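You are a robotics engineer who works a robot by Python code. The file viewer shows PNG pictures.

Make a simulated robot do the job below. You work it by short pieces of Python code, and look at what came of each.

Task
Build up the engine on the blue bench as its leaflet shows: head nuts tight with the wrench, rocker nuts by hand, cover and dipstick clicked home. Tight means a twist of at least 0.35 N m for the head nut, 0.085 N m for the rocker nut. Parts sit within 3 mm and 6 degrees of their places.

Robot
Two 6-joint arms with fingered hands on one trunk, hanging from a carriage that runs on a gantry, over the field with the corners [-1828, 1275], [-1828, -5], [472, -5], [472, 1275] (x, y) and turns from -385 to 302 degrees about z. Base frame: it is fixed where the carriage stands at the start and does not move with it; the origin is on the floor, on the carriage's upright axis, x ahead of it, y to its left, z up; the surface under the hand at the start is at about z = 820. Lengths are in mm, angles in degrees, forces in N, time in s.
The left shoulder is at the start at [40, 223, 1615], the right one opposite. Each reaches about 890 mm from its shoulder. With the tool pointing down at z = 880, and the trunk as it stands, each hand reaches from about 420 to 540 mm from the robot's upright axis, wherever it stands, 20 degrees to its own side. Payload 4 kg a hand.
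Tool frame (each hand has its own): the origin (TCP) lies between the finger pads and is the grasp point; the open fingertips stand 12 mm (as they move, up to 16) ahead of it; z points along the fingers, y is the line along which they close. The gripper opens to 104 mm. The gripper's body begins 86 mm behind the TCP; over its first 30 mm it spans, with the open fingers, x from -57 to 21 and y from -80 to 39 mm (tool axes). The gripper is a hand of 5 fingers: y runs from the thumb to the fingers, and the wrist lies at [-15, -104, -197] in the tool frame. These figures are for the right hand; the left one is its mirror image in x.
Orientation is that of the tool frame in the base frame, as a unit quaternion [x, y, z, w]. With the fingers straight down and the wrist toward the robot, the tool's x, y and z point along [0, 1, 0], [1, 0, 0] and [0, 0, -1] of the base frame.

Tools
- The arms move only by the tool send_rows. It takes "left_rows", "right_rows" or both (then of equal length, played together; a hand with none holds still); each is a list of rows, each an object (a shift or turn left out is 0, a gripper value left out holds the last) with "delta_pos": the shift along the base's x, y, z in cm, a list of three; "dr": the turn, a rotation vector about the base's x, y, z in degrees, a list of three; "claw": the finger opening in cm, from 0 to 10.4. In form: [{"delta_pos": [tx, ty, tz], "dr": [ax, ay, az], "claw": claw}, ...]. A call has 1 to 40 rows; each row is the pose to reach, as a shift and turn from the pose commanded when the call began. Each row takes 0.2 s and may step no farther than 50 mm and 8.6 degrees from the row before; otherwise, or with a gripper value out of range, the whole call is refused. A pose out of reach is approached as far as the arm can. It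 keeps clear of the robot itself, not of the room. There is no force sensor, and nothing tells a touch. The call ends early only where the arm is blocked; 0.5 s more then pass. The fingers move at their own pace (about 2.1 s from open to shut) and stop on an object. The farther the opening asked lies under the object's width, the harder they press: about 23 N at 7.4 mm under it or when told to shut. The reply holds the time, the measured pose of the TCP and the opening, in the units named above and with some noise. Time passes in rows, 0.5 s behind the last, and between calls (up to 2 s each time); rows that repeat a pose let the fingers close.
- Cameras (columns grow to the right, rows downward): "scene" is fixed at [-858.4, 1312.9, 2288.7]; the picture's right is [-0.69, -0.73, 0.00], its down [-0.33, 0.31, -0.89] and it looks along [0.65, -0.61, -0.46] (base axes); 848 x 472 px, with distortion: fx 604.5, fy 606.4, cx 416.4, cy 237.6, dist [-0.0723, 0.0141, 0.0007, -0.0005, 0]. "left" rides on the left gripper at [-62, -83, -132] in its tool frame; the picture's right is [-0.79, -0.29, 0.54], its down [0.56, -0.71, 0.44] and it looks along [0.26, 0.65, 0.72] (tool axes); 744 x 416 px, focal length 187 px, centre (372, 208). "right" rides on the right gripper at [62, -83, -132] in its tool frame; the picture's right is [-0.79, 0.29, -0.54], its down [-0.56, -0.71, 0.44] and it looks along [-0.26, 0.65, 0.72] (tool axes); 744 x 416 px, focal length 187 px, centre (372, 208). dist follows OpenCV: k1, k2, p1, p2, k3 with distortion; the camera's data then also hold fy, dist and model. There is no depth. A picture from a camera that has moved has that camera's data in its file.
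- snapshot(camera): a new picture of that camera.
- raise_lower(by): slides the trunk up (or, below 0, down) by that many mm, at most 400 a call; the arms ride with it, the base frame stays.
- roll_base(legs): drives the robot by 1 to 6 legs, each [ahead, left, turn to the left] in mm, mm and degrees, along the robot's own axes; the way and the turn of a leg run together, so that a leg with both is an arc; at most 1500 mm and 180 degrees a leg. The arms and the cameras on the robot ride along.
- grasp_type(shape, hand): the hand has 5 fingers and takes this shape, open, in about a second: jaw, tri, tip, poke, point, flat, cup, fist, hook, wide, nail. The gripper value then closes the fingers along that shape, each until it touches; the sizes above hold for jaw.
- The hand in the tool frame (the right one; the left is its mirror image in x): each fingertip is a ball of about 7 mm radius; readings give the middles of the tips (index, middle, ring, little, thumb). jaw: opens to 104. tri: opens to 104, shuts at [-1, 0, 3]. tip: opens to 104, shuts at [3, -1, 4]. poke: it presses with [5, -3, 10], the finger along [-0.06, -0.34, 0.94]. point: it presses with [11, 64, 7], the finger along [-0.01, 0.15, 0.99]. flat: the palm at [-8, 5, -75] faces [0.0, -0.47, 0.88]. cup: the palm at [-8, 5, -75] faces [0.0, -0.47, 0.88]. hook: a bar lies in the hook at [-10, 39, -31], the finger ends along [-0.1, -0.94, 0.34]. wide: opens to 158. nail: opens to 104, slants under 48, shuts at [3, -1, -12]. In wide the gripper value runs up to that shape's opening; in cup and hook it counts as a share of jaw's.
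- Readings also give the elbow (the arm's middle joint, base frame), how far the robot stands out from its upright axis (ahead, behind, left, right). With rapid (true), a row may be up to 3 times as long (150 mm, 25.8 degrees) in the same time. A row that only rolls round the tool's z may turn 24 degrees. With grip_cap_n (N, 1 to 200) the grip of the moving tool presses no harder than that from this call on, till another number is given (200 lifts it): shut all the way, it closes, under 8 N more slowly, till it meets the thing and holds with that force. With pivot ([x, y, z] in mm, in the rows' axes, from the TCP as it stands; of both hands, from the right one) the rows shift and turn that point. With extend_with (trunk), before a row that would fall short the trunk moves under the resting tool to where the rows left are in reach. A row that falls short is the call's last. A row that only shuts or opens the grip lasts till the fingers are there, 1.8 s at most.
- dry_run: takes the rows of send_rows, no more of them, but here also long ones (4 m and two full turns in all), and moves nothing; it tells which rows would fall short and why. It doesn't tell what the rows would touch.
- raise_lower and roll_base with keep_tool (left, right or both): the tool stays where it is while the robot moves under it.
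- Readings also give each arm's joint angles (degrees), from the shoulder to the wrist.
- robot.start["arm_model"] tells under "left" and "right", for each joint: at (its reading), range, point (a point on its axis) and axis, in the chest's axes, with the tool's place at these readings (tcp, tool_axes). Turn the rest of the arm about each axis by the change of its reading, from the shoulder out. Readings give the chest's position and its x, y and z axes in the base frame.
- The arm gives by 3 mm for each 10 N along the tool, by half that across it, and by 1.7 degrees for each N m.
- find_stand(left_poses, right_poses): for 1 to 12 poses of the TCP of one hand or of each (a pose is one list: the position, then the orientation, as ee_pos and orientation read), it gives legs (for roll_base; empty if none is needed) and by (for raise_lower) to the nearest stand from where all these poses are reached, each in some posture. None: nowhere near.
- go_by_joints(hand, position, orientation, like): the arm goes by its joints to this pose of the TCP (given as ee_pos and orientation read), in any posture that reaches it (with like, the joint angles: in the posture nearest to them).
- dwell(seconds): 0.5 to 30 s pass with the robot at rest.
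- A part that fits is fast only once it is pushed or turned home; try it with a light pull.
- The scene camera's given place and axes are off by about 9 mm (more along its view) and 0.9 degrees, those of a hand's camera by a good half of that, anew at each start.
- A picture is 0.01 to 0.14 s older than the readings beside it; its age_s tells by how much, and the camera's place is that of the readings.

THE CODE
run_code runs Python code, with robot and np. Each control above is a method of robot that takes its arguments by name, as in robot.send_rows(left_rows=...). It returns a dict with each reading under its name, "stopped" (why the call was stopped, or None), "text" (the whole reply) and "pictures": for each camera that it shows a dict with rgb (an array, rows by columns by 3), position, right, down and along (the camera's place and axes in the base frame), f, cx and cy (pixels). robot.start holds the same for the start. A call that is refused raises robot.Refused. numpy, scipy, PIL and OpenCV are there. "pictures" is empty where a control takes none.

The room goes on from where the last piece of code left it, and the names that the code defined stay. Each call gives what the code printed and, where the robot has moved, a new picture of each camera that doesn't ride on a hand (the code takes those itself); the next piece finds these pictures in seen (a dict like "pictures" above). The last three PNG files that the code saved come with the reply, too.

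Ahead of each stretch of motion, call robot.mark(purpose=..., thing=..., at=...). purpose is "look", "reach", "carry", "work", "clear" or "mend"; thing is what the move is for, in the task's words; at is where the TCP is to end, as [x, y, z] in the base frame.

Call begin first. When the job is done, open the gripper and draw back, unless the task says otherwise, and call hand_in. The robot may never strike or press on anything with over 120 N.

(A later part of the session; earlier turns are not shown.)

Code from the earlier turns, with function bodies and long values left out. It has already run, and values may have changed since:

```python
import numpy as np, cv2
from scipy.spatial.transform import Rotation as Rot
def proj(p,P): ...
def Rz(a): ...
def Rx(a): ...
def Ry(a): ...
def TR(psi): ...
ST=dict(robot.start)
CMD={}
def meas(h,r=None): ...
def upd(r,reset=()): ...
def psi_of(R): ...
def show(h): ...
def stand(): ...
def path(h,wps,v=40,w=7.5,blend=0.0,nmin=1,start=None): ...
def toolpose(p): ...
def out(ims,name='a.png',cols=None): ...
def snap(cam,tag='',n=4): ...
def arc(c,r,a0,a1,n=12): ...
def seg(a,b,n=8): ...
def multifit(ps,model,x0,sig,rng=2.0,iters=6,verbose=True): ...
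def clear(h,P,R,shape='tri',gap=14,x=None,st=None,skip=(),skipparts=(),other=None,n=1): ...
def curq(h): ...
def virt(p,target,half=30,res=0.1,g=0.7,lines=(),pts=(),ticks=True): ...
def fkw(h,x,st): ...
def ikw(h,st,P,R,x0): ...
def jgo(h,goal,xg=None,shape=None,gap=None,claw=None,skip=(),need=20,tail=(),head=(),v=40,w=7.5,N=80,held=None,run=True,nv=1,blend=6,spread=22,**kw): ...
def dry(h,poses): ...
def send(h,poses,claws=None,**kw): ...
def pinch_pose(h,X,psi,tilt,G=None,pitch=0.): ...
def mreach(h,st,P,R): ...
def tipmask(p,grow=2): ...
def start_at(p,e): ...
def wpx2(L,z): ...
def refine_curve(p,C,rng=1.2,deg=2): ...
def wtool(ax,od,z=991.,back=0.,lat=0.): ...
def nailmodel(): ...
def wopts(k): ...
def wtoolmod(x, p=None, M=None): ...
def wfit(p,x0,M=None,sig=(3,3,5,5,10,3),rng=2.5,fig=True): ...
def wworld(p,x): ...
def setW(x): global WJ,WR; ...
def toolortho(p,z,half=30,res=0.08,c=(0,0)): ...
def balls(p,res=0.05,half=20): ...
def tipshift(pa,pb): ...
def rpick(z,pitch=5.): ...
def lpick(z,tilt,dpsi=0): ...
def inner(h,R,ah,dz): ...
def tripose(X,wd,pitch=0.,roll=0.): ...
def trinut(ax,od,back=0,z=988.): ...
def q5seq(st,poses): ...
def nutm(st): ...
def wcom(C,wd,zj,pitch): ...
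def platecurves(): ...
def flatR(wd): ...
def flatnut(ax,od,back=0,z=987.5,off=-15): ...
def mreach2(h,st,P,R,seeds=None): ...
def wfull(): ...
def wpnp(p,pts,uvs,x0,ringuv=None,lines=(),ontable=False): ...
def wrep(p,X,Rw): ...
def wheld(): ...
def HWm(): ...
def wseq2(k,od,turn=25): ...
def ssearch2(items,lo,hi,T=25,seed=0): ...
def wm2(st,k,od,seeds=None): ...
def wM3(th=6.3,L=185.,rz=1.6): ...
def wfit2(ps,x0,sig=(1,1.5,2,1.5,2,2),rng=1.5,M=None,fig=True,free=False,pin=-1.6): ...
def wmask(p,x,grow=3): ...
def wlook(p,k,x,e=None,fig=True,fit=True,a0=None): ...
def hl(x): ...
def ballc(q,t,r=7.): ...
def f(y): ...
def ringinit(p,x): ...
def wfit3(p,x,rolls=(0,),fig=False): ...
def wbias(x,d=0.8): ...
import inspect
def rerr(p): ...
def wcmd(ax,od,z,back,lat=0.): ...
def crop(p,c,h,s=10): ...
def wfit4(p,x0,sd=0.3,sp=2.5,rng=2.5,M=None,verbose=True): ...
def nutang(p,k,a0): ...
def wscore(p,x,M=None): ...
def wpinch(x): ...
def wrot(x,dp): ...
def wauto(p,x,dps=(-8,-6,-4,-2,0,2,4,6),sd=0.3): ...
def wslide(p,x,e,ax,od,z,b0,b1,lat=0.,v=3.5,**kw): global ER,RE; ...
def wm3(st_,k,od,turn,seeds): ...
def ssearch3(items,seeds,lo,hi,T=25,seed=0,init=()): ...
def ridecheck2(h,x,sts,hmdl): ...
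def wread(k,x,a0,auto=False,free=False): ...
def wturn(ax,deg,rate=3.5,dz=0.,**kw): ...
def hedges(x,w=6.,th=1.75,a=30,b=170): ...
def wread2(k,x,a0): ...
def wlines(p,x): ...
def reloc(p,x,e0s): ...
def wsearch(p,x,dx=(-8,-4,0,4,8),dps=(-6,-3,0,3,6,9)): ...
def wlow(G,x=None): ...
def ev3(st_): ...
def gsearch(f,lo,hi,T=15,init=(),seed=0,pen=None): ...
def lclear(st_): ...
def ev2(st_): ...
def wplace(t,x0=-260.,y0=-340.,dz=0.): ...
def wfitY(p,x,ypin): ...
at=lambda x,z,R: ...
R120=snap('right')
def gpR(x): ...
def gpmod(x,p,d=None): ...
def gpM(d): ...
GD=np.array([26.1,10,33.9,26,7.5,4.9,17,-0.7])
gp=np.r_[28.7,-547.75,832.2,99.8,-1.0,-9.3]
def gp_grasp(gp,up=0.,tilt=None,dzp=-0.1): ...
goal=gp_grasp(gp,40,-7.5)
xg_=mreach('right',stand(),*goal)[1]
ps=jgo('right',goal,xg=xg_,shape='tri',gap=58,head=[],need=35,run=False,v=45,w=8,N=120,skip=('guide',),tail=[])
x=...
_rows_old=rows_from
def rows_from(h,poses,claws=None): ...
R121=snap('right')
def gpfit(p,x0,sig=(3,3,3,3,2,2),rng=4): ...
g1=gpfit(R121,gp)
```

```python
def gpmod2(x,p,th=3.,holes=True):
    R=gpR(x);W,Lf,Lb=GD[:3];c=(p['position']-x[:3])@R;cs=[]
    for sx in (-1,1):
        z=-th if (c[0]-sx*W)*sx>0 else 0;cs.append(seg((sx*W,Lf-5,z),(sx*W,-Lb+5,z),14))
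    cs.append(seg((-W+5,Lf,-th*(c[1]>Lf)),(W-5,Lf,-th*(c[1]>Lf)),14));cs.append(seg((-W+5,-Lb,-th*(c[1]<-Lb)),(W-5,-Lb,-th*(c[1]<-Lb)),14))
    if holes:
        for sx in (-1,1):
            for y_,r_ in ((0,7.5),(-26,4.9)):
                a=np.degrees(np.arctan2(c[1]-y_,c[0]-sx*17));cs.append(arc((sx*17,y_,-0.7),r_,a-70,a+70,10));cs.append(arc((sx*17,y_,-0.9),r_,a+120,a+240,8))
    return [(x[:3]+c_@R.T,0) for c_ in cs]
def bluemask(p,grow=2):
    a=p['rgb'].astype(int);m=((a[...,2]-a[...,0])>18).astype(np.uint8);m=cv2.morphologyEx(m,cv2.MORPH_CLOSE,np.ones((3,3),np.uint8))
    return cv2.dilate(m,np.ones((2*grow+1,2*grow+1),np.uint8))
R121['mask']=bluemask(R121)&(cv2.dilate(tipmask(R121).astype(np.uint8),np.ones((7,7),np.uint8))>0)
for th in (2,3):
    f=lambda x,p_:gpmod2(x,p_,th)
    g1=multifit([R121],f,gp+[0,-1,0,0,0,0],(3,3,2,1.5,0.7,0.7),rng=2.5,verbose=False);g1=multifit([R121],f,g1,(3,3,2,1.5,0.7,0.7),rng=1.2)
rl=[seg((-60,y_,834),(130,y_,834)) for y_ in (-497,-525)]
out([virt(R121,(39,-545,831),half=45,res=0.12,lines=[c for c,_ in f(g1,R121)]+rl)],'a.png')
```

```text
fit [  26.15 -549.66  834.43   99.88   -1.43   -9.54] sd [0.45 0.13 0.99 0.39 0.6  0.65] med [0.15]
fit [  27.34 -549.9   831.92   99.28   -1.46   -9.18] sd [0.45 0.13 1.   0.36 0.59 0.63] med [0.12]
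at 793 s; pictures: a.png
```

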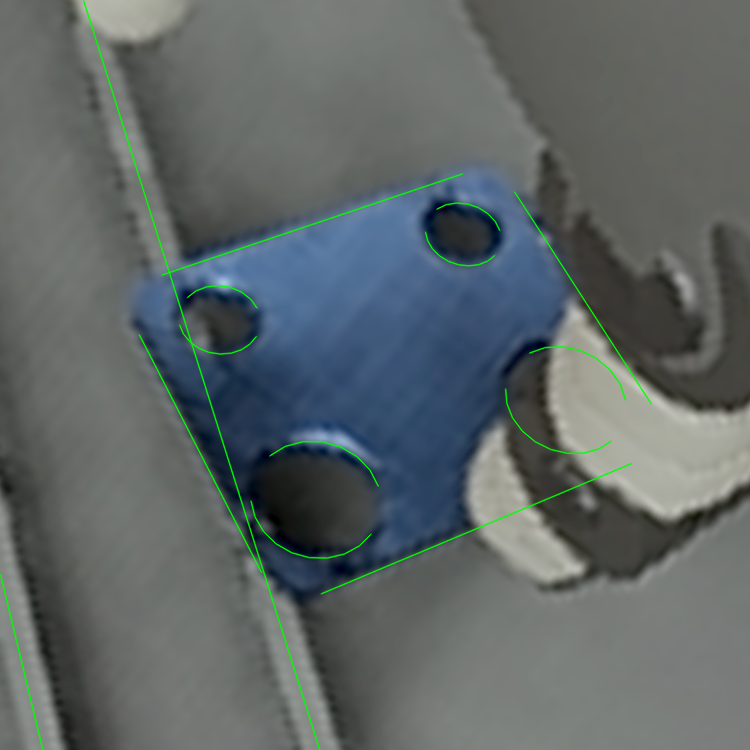

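```python
e_=meas('right')[0]-CMD['right'][0];RE=rerr(R121)
Pg,Rg=gp_grasp(g1,0.2,-7.5);A=(Pg-e_,RE.T@Rg)
ps=path('right',[(A[0]+[0,0,9],A[1])],v=16,w=4);ps+=path('right',[A],v=5,start=ps[-1]);print(len(ps),A[0])
r=send('right',ps,[54]*len(ps))
R122=snap('right');R122['mask']=bluemask(R122)&(cv2.dilate(tipmask(R122).astype(np.uint8),np.ones((7,7),np.uint8))>0);start_at(R122,e_)
g2=multifit([R122],gpmod2,g1,(2,2,1.5,1.5,0.7,0.7),rng=2.5,verbose=False);g2=multifit([R122],gpmod2,g2,(2,2,1.5,1.5,0.7,0.7),rng=1.2)
Pt,Rt=toolpose(R122);print('tips in plate frame',((Pt+R122['tips'][[0,1,4]]@Rt.T-g2[:3])@gpR(g2)).round(1).tolist());show('right')
out([virt(R122,(39,-545,831),half=45,res=0.12,lines=[c for c,_ in gpmod2(g2,R122)]),virt(R122,(39,-545,831),half=45,res=0.12)],'a.png')
```

```text
8 [  40.  -550.   836.3]
fit [  27.27 -549.17  829.92   99.96   -1.37   -8.9 ] sd [0.46 0.14 0.87 0.43 0.57 0.63] med [0.17]
tips in plate frame [[9.2, -47.0, 1.8], [-9.4, -46.0, 2.2], [1.2, 23.0, 2.9]]
right t 794.6 P [  39.7 -548.2  838.7] err [-0.3  1.8  2.4] rerr [-0.2 -0.2  0.5] psi 9.6 tilt 7.7 gap 53.5 q [ 29.7  32.   39.   66.6 -86.6 -98.1]
at 795 s; pictures: scene, a.png
```

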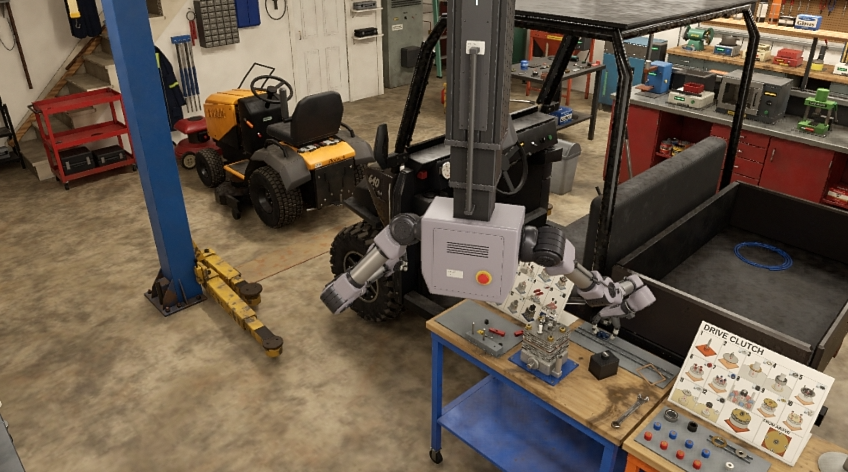

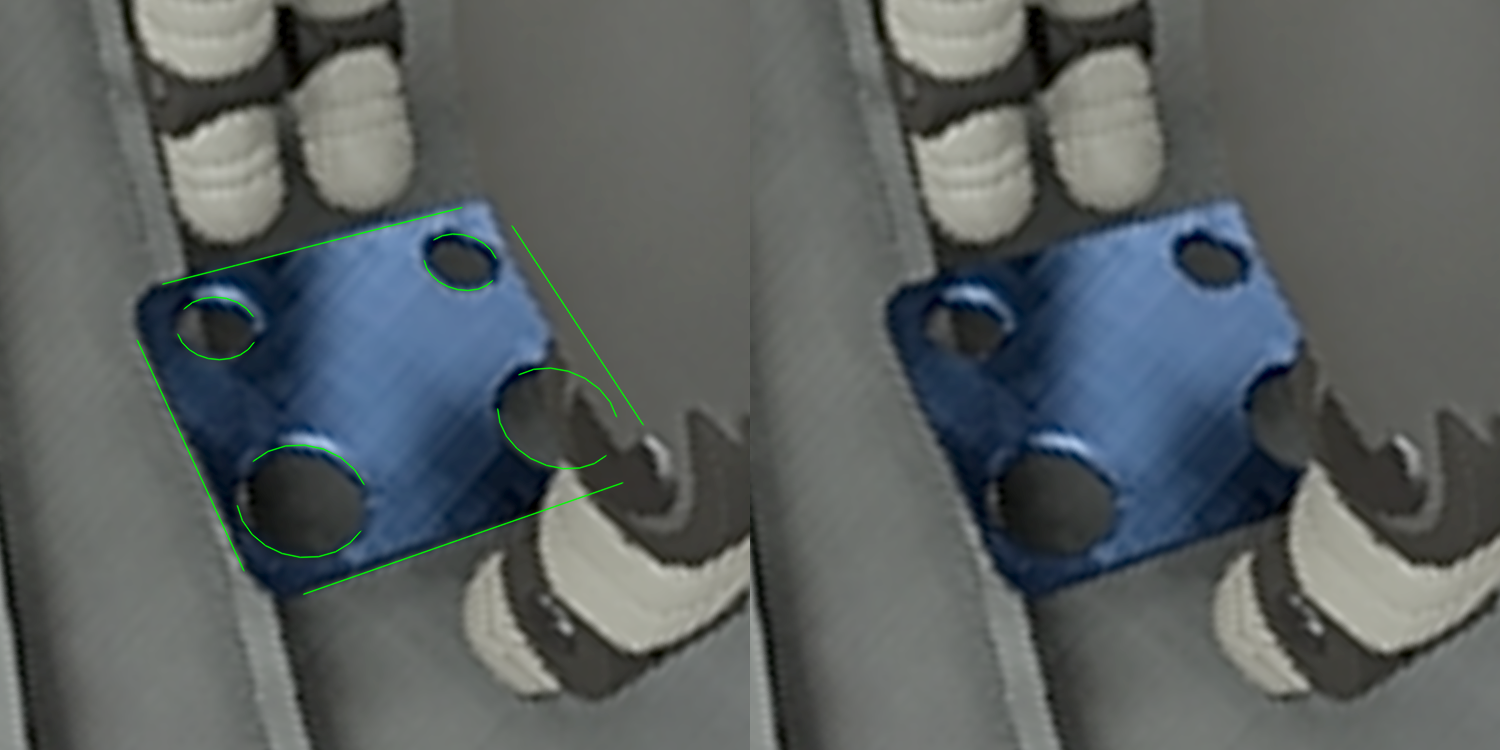

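```python
for p in (R120,R121,R122):
    Pq,Rq=fkw('right',np.delete(p['q'],2),p['stand']);print((Pq-p['cmd'][0]).round(1),(p['meas'][0]-p['cmd'][0]).round(1),p['tips'][[0,1,4]].tolist())
Pt,Rt=toolpose(R122);print(Pt+R122['tips'][[0,1,4]]@Rt.T)
```

```text
[-0.5  3.6 -0.9] [ 1.   3.1 -1.1] [[7.1, 22.1, 3.2], [-9.8, 22.2, 3.9], [0.4, -21.7, 3.1]]
[ 0.8  2.8 -0.2] [-1.   2.6 -0.4] [[9.9, 36.3, 3.9], [-9.9, 36.4, 4.0], [-0.2, -37.3, 3.1]]
[0.3 1.9 2.1] [-0.3  1.8  2.4] [[9.0, 34.9, 3.9], [-9.6, 34.0, 4.0], [0.5, -35.0, 2.6]]
[[  71.9 -532.4  834.2]
 [  74.2 -550.7  831.7]
 [   4.4 -552.4  832.4]]
at 795 s; pictures: none, as the robot has not moved
```

```python
P0,R0=CMD['right'];c=P0+R0@[-9.6,34,4.]
R1=R0@Rx(-0.5)@Ry(2.0);d=(R1@[0.5,-35,2.6]-R1@[-9.6,34,4.])-(R0@[0.5,-35,2.6]-R0@[-9.6,34,4.]);di=(R1-R0)@[18.6,0.9,0];print(d,di)
if di[2]>0: R1=R0@Rx(-0.5)@Ry(-2.0)
d=(R1-R0)@[10.1,-69,-1.4];di=(R1-R0)@[18.6,0.9,0];print(d,di)
A=(c-R1@[-9.6,34,4.]+[0,0,1.9],R1)
r=send('right',[A]*5,[0]*5,grip_cap_n=6);show('right');print(ST['right_fingertips'])
R123=snap('right');out([virt(R123,(39,-545,831),half=45,res=0.12)],'a.png')
```

```text
[-0.  -0.  -0.3] [-0.  -0.1  0.6]
[-0.   0.2 -0.9] [ 0.   0.1 -0.6]
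right t 796.0 P [  39.5 -548.1  838.9] err [-0.4  1.7  1.3] rerr [-0.4  0.2  0.5] psi 9.5 tilt 5.7 gap 38.7 q [ 25.8  32.9  45.   69.1 -85.3 -96.5]
[[8.0, 23.9, 3.7], [-9.5, 23.7, 3.9], [-25.7, -6.7, -57.6], [-41.9, -10.3, -64.4], [-0.1, -29.3, 3.0]]
at 796 s; pictures: scene, a.png
```

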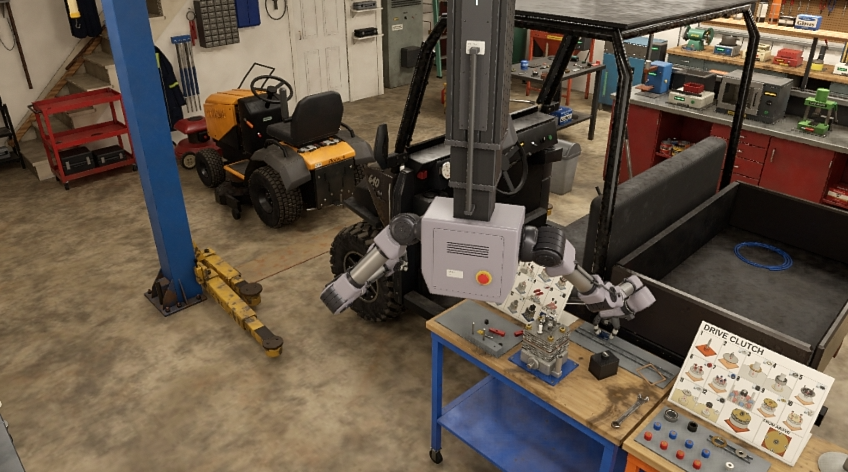

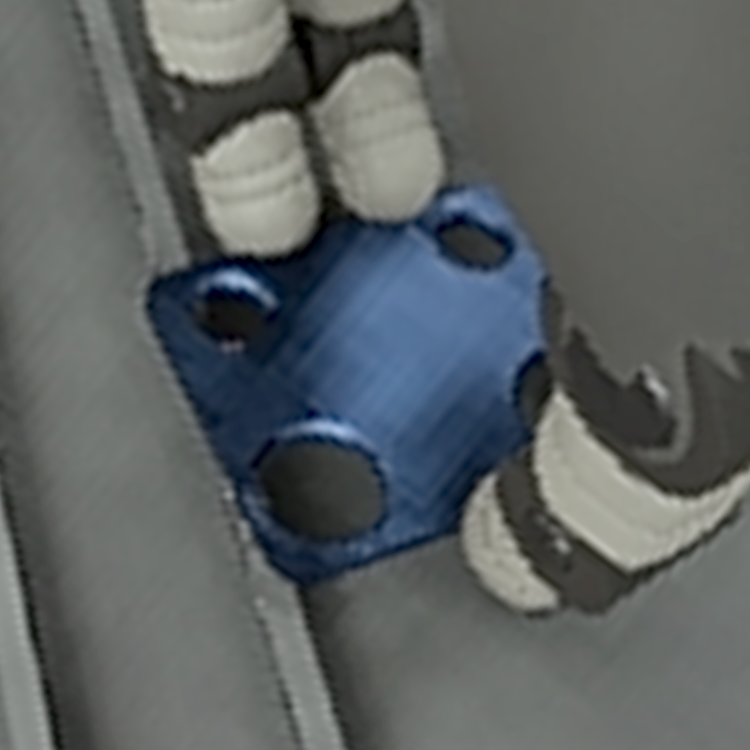

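```python
def gphand(p,x0,tries=((0,0),(0,-8),(0,8),(-6,0),(6,0),(0,-16),(-6,-8),(6,-8)),sig=(2,2,2,3,4,4)):
    m=bluemask(p)&(cv2.dilate(tipmask(p).astype(np.uint8),np.ones((7,7),np.uint8))>0);p['mask']=m;res=[]
    for a,b in tries:
        x=multifit([p],gpmod2,np.array(x0,float)+[0,0,0,0,a,b],sig,rng=3.5,verbose=False);x=multifit([p],gpmod2,x,sig,rng=1.3,verbose=False)
        g=p['rgb'].astype(np.float32);tot=[]
        for P,_ in gpmod2(x,p):
            uv=proj(p,P);t=np.gradient(uv,axis=0);t/=np.linalg.norm(t,axis=1)[:,None]+1e-9;N=np.stack([t[:,1],-t[:,0]],1)
            a_=cv2.remap(g,*((uv+0.6*N).astype(np.float32).T[:,None]),cv2.INTER_CUBIC)[0];b_=cv2.remap(g,*((uv-0.6*N).astype(np.float32).T[:,None]),cv2.INTER_CUBIC)[0]
            tot+=list(np.minimum(np.linalg.norm(a_-b_,axis=1),50)*(m[uv[:,1].astype(int).clip(0,415),uv[:,0].astype(int).clip(0,743)]>0))
        res.append((np.mean(tot),x))
    res.sort(key=lambda t:-t[0]);x=res[0][1];print([round(float(t[0]),1) for t in res],x)
    Pt,Rt=toolpose(p);print('tips in plate frame',((Pt+p['tips'][[0,1,4]]@Rt.T-x[:3])@gpR(x)).round(1).tolist());return x
start_at(R123,np.array([-0.5,2.2,0.8]))
g3=gphand(R123,g1)
out([virt(R123,(39,-545,831),half=45,res=0.12,lines=[c for c,_ in gpmod2(g3,R123)]),virt(R123,(39,-545,831),half=45,res=0.12)],'a.png')
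```

```text
[19.5, 19.5, 19.4, 19.4, 19.4, 19.4, 9.9, 9.1] [  24.7 -549.8  830.6   98.2   -1.4  -10.2]
tips in plate frame [[9.5, -38.8, 3.1], [-7.9, -39.0, 4.4], [0.4, 14.2, 4.3]]
at 796 s; pictures: a.png
```

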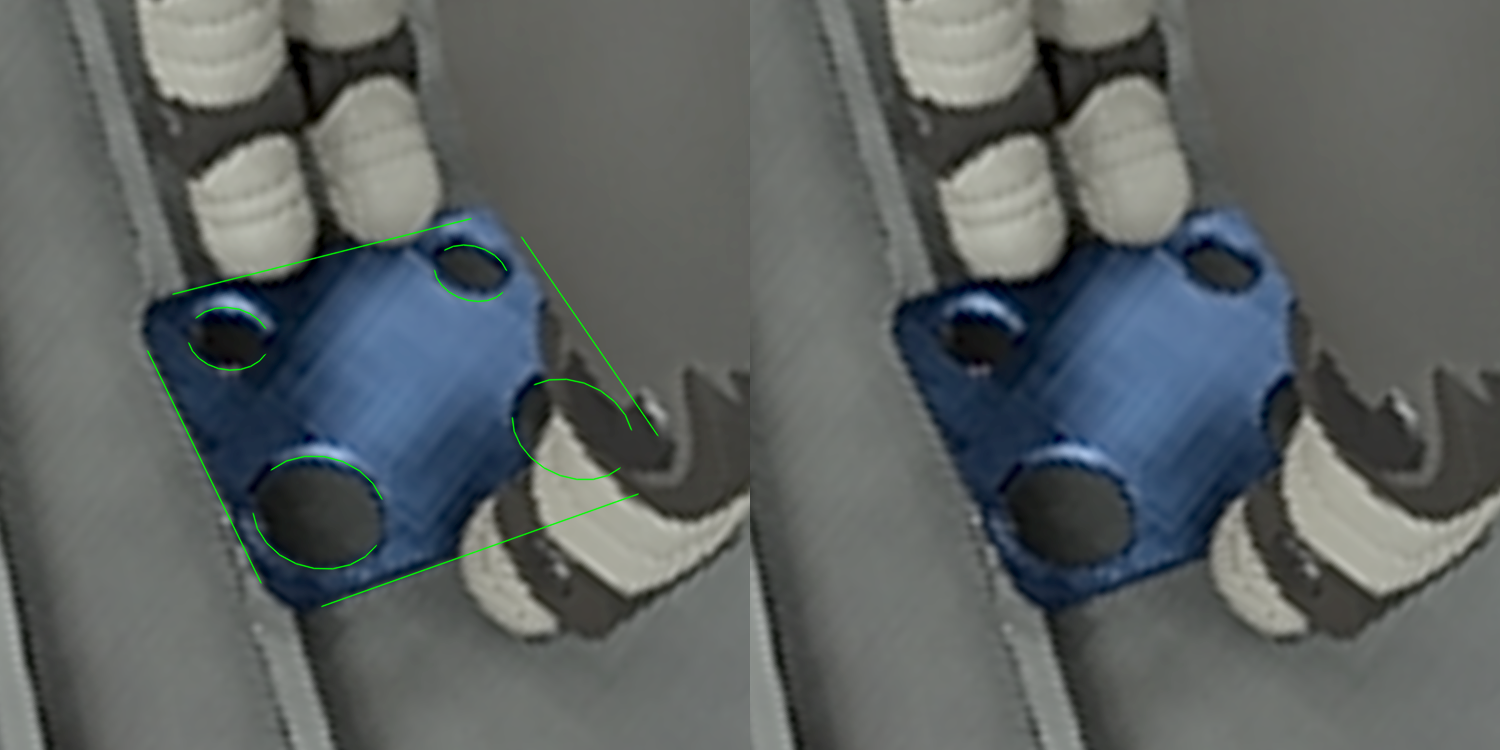

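```python
P0,R0=CMD['right'];sh=R0@[2.,0,0]
robot.mark(purpose='mend',thing='guide plate: grip it lower',at=[float(v) for v in P0+sh-[0,0,4]])
r=send('right',[(P0,R0),(P0+sh*0.5-[0,0,1.5],R0),(P0+sh-[0,0,4],R0),(P0+sh-[0,0,4],R0)],[52]*4);show('right')
R124=snap('right');start_at(R124,np.array([-0.5,2.2,0.]));g4=gphand(R124,g3,tries=((0,0),),sig=(2,2,2,2,1,1))
for p in (R122,R123,R124):
    Pq,Rq=fkw('right',np.delete(p['q'],2),p['stand']);print(p['cmd'][0],(Pq-p['cmd'][0]).round(1),(p['meas'][0]-p['cmd'][0]).round(1),p['tips'][[0,1,4]].tolist())
out([virt(R124,(39,-545,831),half=45,res=0.12,lines=[c for c,_ in gpmod2(g4,R124)]),virt(R124,(39,-545,831),half=45,res=0.12)],'a.png')
```

```text
right t 798.0 P [  40.  -548.5  838.4] err [ 0.4 -0.7  4.6] rerr [-0.7  0.4  0.6] psi 9.6 tilt 5.4 gap 53.9 q [ 25.5  32.8  45.5  68.9 -85.1 -96.3]
[17.1] [  25.4 -547.6  826.2   99.4   -2.3  -10.4]
tips in plate frame [[9.7, -46.8, 1.9], [-8.5, -47.0, 3.9], [0.5, 22.2, 4.5]]
[  40.  -550.   836.3] [0.3 1.9 2.1] [-0.3  1.8  2.4] [[9.0, 34.9, 3.9], [-9.6, 34.0, 4.0], [0.5, -35.0, 2.6]]
[  39.9 -549.8  837.6] [0.1 1.8 1.1] [-0.4  1.7  1.3] [[8.0, 23.9, 3.7], [-9.5, 23.7, 3.9], [-0.1, -29.3, 3.0]]
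[  39.6 -547.8  833.8] [ 1.1 -1.1  3.6] [ 0.4 -0.7  4.6] [[9.2, 32.7, 3.9], [-9.1, 32.9, 3.5], [-0.3, -36.3, 2.9]]
at 798 s; pictures: scene, a.png
```

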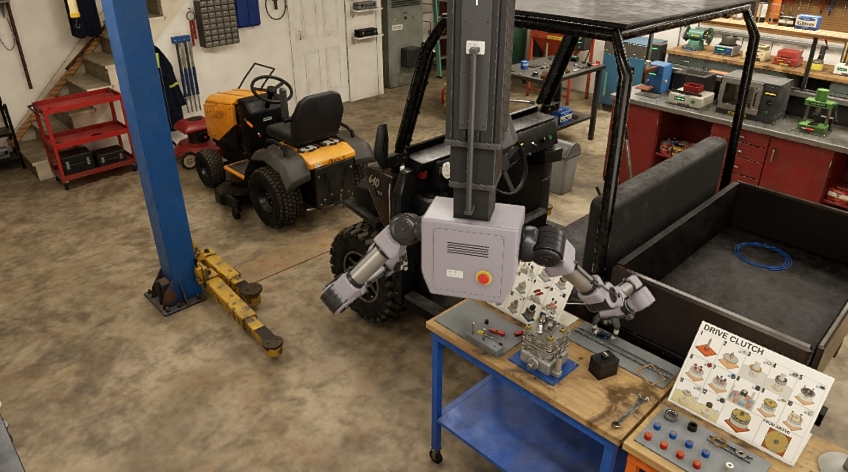

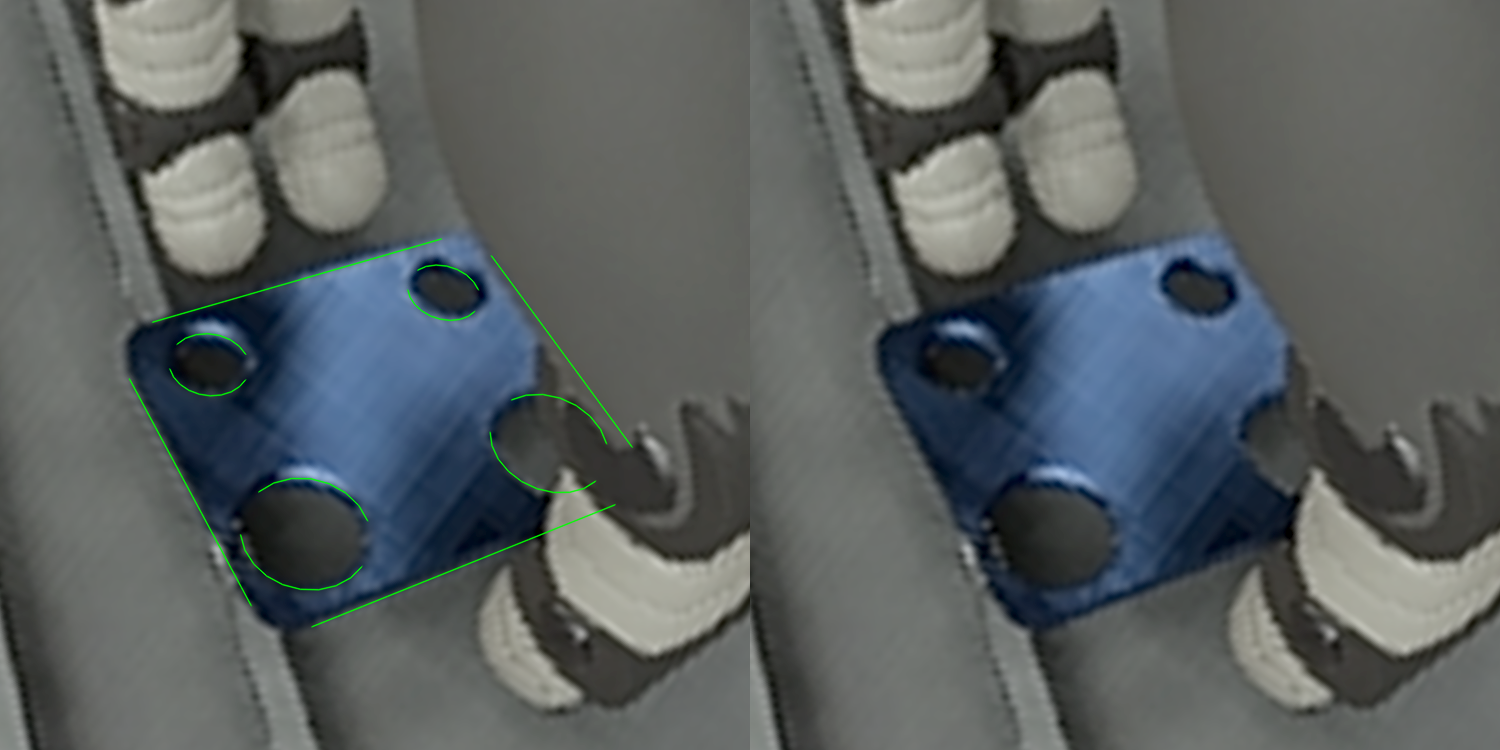

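```python
gT=g4.copy();gT[:3]+=np.array([0.4,-0.9,4.1])-np.array([-0.5,2.2,0.]);gT[4:6]=[-1.6,-9.8];print(gT)
Rp=gpR(gT);want=np.array([[6.0,-43.3,-0.8],[-11.8,-43.0,1.3],[-1.2,19,0.2]]);tt=np.array([[8.7,31,3.9],[-9.5,31,4.0],[0,-31.3,3.0]])
Ww=gT[:3]+want@Rp.T;Rg=Rot.align_vectors(Ww-Ww.mean(0),tt-tt.mean(0))[0].as_matrix();Pg=Ww.mean(0)-Rg@tt.mean(0)
e_=np.array([-0.2,2.4,-0.3]);RE=rerr(R121);A=(Pg-e_,RE.T@Rg);print(A[0],CMD['right'][0],psi_of(Rg),Rg[:,2],(Pg+tt@Rg.T).round(1))
ps=[(A[0]+[0,0,3.5],A[1]),(A[0]+[0,0,1.5],A[1]),A]
r=send('right',ps,[48]*3);show('right')
R125=snap('right');start_at(R125,e_);g5=gphand(R125,gT,tries=((0,0),),sig=(2,2,2,2,1,1))
out([virt(R125,(39,-545,831),half=45,res=0.12,lines=[c for c,_ in gpmod2(g5,R125)]),virt(R125,(39,-545,831),half=45,res=0.12)],'a.png')
```

```text
[  26.3 -550.7  830.3   99.4   -1.6   -9.8]
[  38.7 -553.1  834.3] [  39.6 -547.8  833.8] 8.27555525992075 [ 0.   0.1 -1. ] [[  68.1 -537.5  831.8]
 [  70.7 -555.5  830.8]
 [   7.7 -555.1  829.8]]
right t 799.1 P [  36.8 -553.2  838. ] err [-1.9 -0.1  3.7] rerr [-0.4  0.5  0.2] psi 8.1 tilt 3.3 gap 47.1 q [ 22.6  33.8  49.4  71.1 -82.3 -95. ]
[17.3] [  24.2 -549.3  826.8   97.5   -1.6   -9.9]
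tips in plate frame [[5.8, -45.9, 2.3], [-12.1, -45.5, 3.9], [-0.2, 17.0, 4.1]]
at 799 s; pictures: scene, a.png
```

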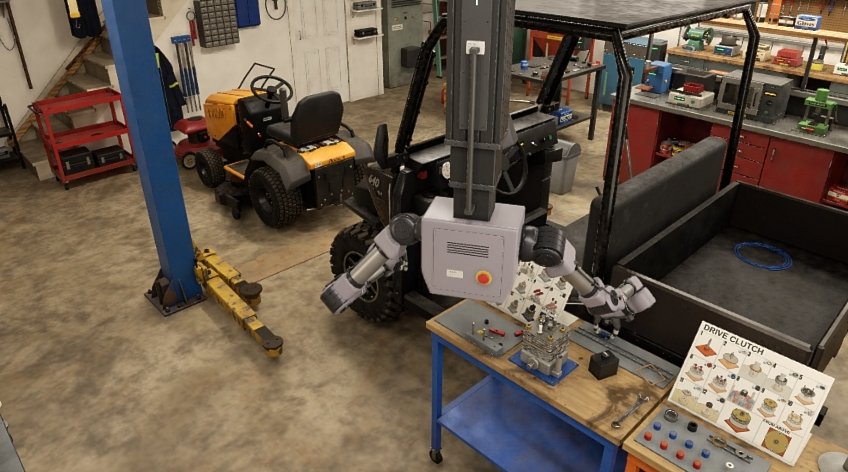

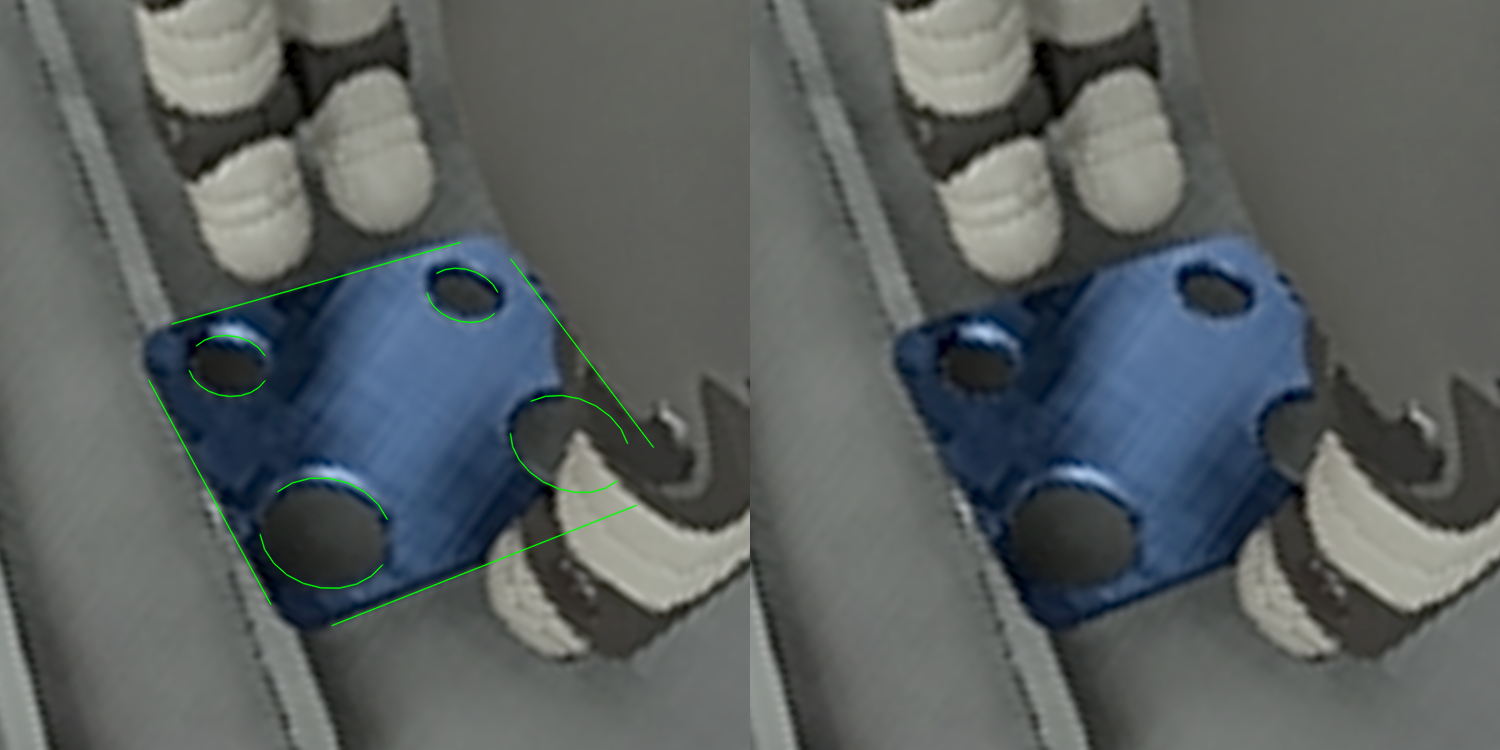

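```python
P0,R0=CMD['right']
r=send('right',path('right',[(P0+[0,0,24],R0)],v=14),[56]*3)
upd(robot.grasp_type(shape='nail',hand='right'));print(ST['right_finger_gap'],ST['right_fingertips'])
gT=gT.copy();Rp=gpR(gT);cpl=gT[:3]+Rp@[0,-12,-0.5]
Pg,Rg=pinch_pose('right',cpl,gT[3]-90,0,G=np.array([3,-1,-12.]));print(Pg,psi_of(Rg))
Rg=TR(gT[3]-90+4);A=(cpl-Rg@[2,0,-12.]+[0,0,26]-e_,RE.T@Rg)
ps=path('right',[A],v=10,w=4,nmin=5);r=send('right',ps,[48]*len(ps),grip_cap_n=30);show('right');print(ST['right_fingertips'])
R126=snap('right');start_at(R126,e_);g6=gphand(R126,gT,tries=((0,0),),sig=(2,2,2,2,1,1))
out([virt(R126,(39,-545,840),half=55,res=0.15,lines=[c for c,_ in gpmod2(g6,R126)]),virt(R126,(39,-545,840),half=55,res=0.15)],'a.png')
```

```text
94.4 [[10.9, 57.0, 3.0], [-9.2, -3.8, -45.3], [-26.7, -6.5, -54.9], [-42.3, -10.5, -61.7], [0.1, -59.1, 2.2]]
[  39.  -551.7  818.2] -3.5660599465460354
right t 802.6 P [  37.5 -550.6  845.5] err [-1.3  2.4  1. ] rerr [-0.  -0.3  0.4] psi 13.5 tilt 0.5 gap 49.0 q [ 20.4  34.1  54.9  69.8 -83.7 -97.1]
[[8.5, 29.7, -11.5], [-10.4, -2.5, -47.4], [-26.7, -6.5, -54.9], [-42.3, -10.5, -61.7], [-0.2, -31.7, -13.7]]
[18.4] [  24.8 -551.6  830.1   96.9   -2.    -9.5]
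tips in plate frame [[15.0, -43.1, 22.1], [-1.2, -14.3, 62.0], [0.2, 16.8, 28.5]]
at 803 s; pictures: scene, a.png
```

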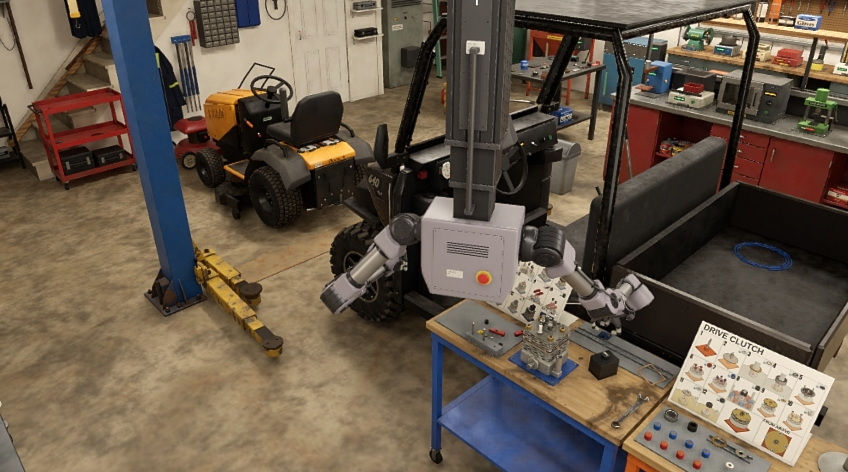

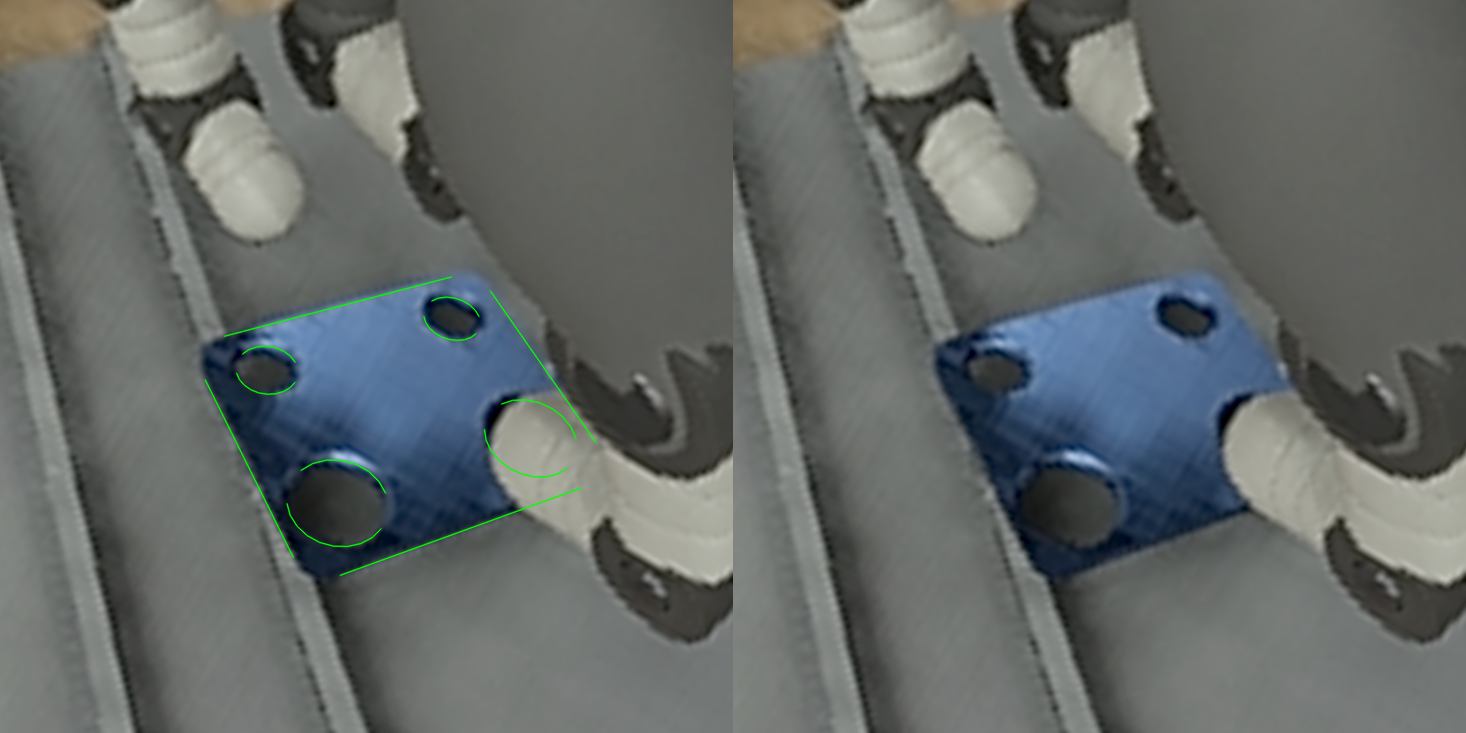

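```python
gT=g6.copy();gT[3:6]=[97.3,-1.6,-9.8];Rp=gpR(gT)
def two_tip_pose(Wi,Wt,ti,tt_,tilt=0.):
    """tool pose that puts the line thumb->index on Wt->Wi, centred, tool z as near down as it can (then leaned by tilt about the line)"""
    def fr(a,z):
        a=a/np.linalg.norm(a);z=z-a*(z@a);z/=np.linalg.norm(z);return np.stack([np.cross(a,z),a,z],1)
    Fw=fr(np.array(Wi,float)-Wt,np.array([0,0,-1.]))@Ry(tilt);Ft=fr(np.array(ti,float)-tt_,np.array([0,0,1.]));R=Fw@Ft.T
    return (np.array(Wi)+Wt)/2-R@(np.array(ti)+tt_)/2,R
Wi=gT[:3]+Rp@[2,-43,0];Wt=gT[:3]+Rp@[0.8,19,0];Wi[2]=Wt[2]=832.5
Pg,Rg=two_tip_pose(Wi,Wt,np.array([8.5,29.7,-11.5]),np.array([-0.2,-31.7,-13.7]));print(Pg,psi_of(Rg),Rg[:,2])
A=(Pg-e_,RE.T@Rg)
ps=path('right',[(A[0]+[0,0,12],A[1])],v=10,w=6);ps+=path('right',[(A[0]+[0,0,2],A[1])],v=5,start=ps[-1])
r=send('right',ps,[52]*len(ps));show('right');print(ST['right_fingertips'])
R127=snap('right');start_at(R127,e_);g7=gphand(R127,gT,tries=((0,0),),sig=(2,2,2,2,1,1))
out([virt(R127,(39,-545,831),half=55,res=0.15,lines=[c for c,_ in gpmod2(g7,R127)]),virt(R127,(39,-545,831),half=55,res=0.15)],'a.png')
```

```text
[  38.  -552.8  819.9] 0.3283919931907976 [ 0.  0. -1.]
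right t 804.7 P [  37.3 -552.9  824.9] err [-0.9  2.3  2.7] rerr [-0.1  0.3  0.2] psi 0.2 tilt 1.9 gap 51.4 q [ 17.   34.4  54.8  73.5 -73.8 -89.2]
[[9.1, 32.1, -8.7], [-10.4, -2.5, -47.4], [-26.7, -6.5, -54.9], [-42.3, -10.5, -61.7], [1.2, -34.0, -11.3]]
[17.2] [  24.7 -550.6  829.3   97.2   -1.7   -9.5]
tips in plate frame [[1.5, -45.7, 0.8], [-7.2, -8.9, 41.4], [2.0, 20.9, 3.3]]
at 805 s; pictures: scene, a.png
```

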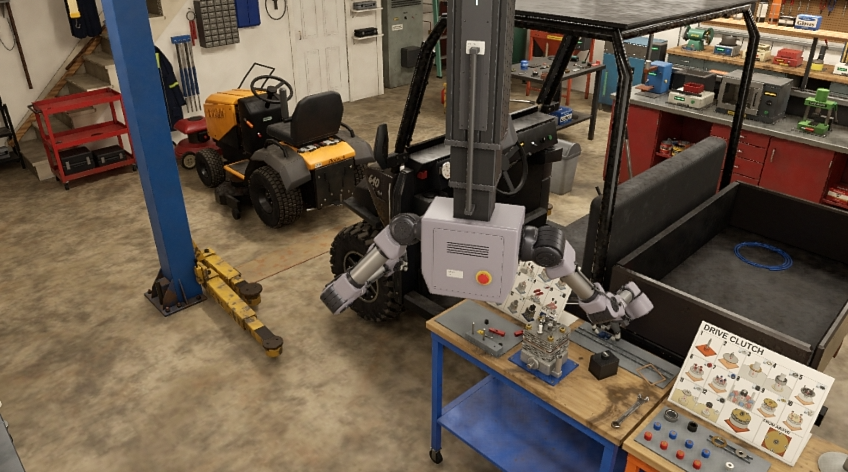

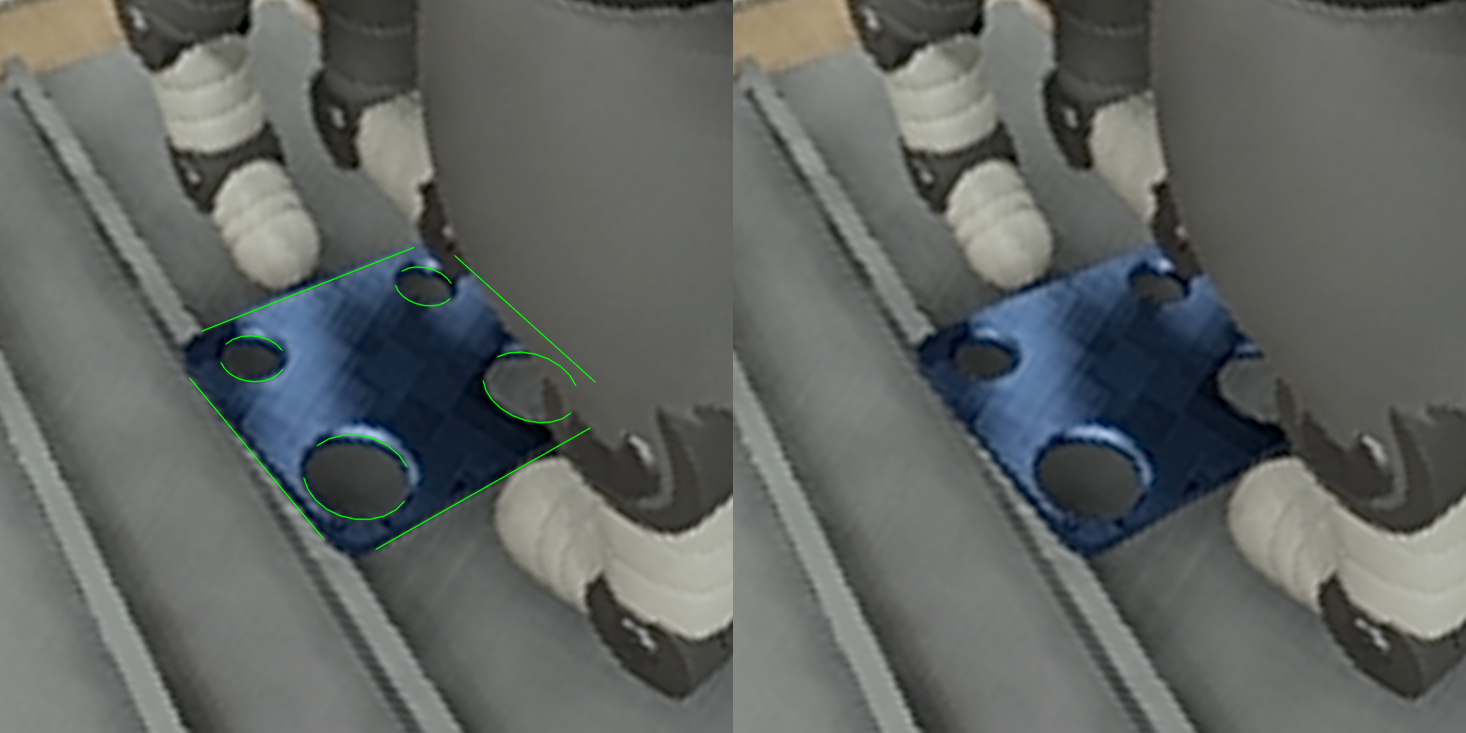

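```python
P0,R0=CMD['right'];ti=np.array([9.1,32.1,-8.7]);c=P0+R0@ti
R1=R0@Rx(-1.3);d=(R1-R0)@(np.array([1.2,-34,-11.3])-ti)
if d[2]>0: R1=R0@Rx(1.3)
print((R1-R0)@(np.array([1.2,-34,-11.3])-ti));P1=c-R1@ti
ps=[(P1-[0,0,0.5],R1),(P1-[0,0,2.2],R1)]+[(P1-[0,0,3.0],R1)]*4
r=send('right',ps,[0]*6,grip_cap_n=5);show('right');print(ST['right_fingertips'])
R128=snap('right');start_at(R128,meas('right')[0]-CMD['right'][0]);g8=gphand(R128,g7+[0,0,1.5,0,0,0],tries=((0,0),(0,5),(0,-5)),sig=(2,2,2,2,2,3))
out([virt(R128,(39,-545,831),half=55,res=0.15,lines=[c for c,_ in gpmod2(g8,R128)]),virt(R128,(39,-545,831),half=55,res=0.15)],'a.png')
```

```text
[ 0.   0.  -1.5]
right t 806.3 P [  36.8 -552.4  821.5] err [-1.6  2.8  3. ] rerr [-0.1  0.4  0.3] psi 0.3 tilt 3.1 gap 40.4 q [ 17.9  34.4  52.3  75.1 -73.7 -91.4]
[[7.4, 26.2, -11.6], [-9.4, -2.7, -54.6], [-25.5, -7.4, -61.9], [-41.1, -9.3, -67.0], [-0.6, -27.8, -13.8]]
[16.3, 16.3, 15.5] [  24.1 -550.7  830.9   97.9   -1.3  -11.7]
tips in plate frame [[0.9, -38.7, 2.7], [-3.1, -6.4, 46.4], [0.4, 16.0, 3.3]]
at 806 s; pictures: scene, a.png
```

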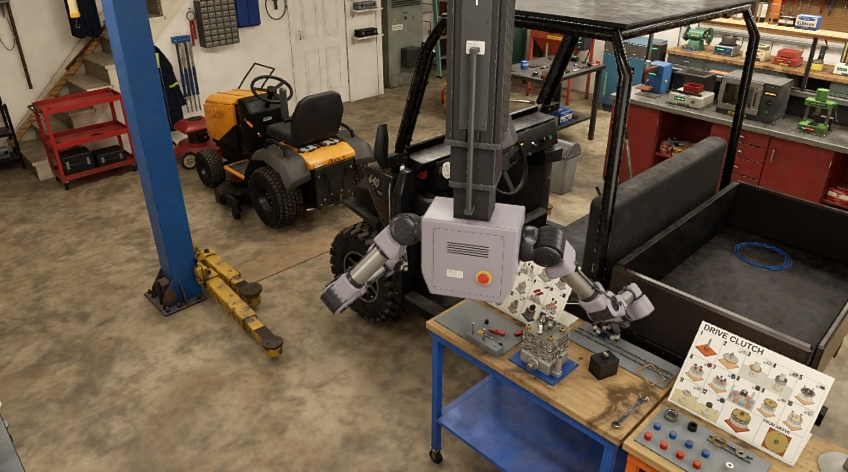

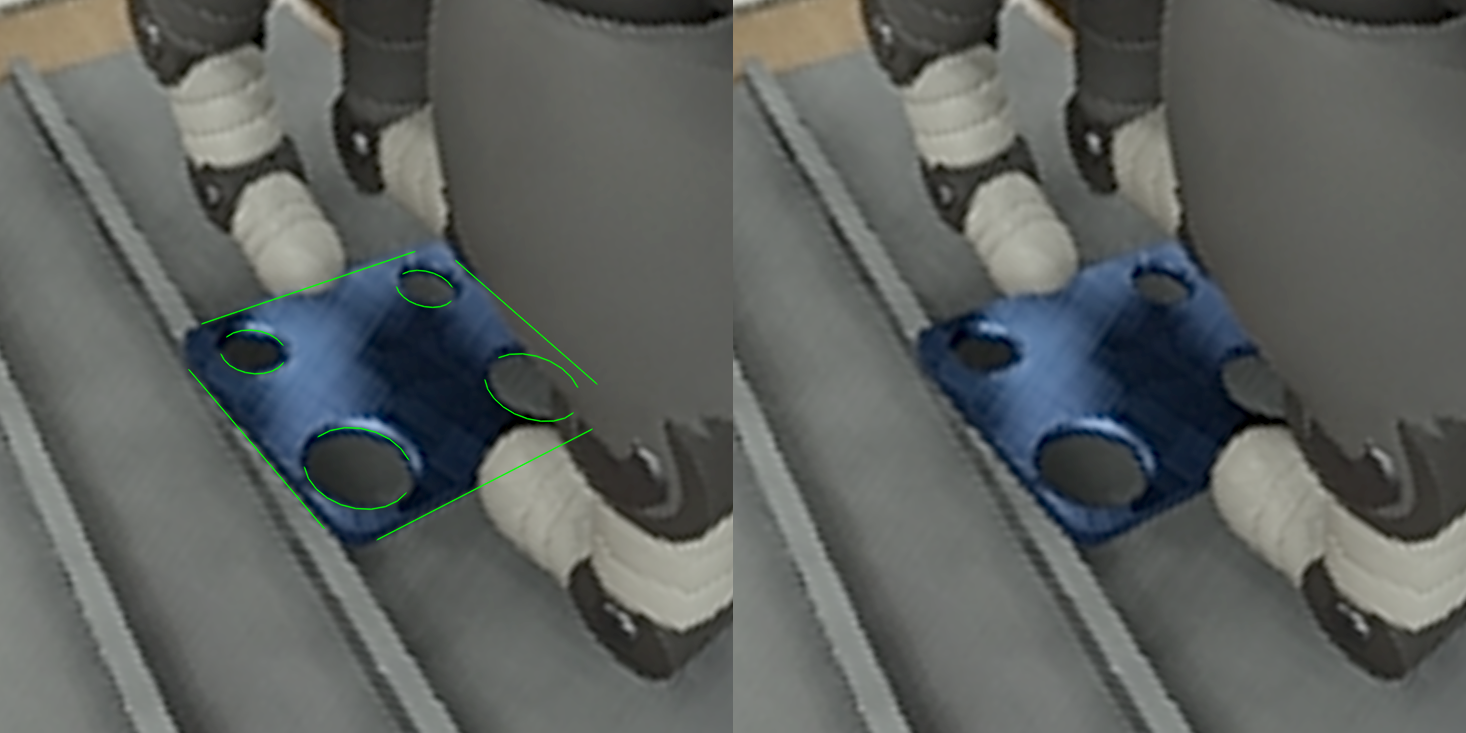

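```python
P0,R0=CMD['right'];e_=np.array([-1.0,2.4,0.3])
robot.mark(purpose='carry',thing='guide plate onto the rocker pedestals',at=[116.,-281.,985.])
r=send('right',[(P0+[0,0,d],R0) for d in (4,11,19,24)]);show('right');print(ST['right_fingertips'])
R129=snap('right');start_at(R129,e_);g9=gphand(R129,g8+[0,0,21.3,0,0,0],tries=((0,0),(0,6),(0,-6),(0,12)),sig=(2,2,2,2,2,3))
out([virt(R129,(39,-545,852),half=55,res=0.15,lines=[c for c,_ in gpmod2(g9,R129)]),virt(R129,(39,-545,852),half=55,res=0.15)],'a.png')
```

```text
right t 807.4 P [  38.3 -552.1  842.9] err [-0.1  3.1  0.4] rerr [-0.2  0.1  0.3] psi 0.3 tilt 3.4 gap 39.7 q [ 14.4  36.5  60.3  76.8 -74.5 -86.2]
[[7.4, 26.2, -11.6], [-9.1, -2.1, -56.8], [-27.1, -5.6, -63.6], [-43.2, -7.9, -68.7], [-0.7, -26.6, -13.1]]
[19.2, 19.1, 18.9, 10.5] [  25.3 -550.7  850.9   98.3    3.1   -3.1]
tips in plate frame [[0.2, -37.7, 7.1], [-9.7, -2.4, 49.3], [-0.6, 15.6, 2.7]]
at 807 s; pictures: scene, a.png
```

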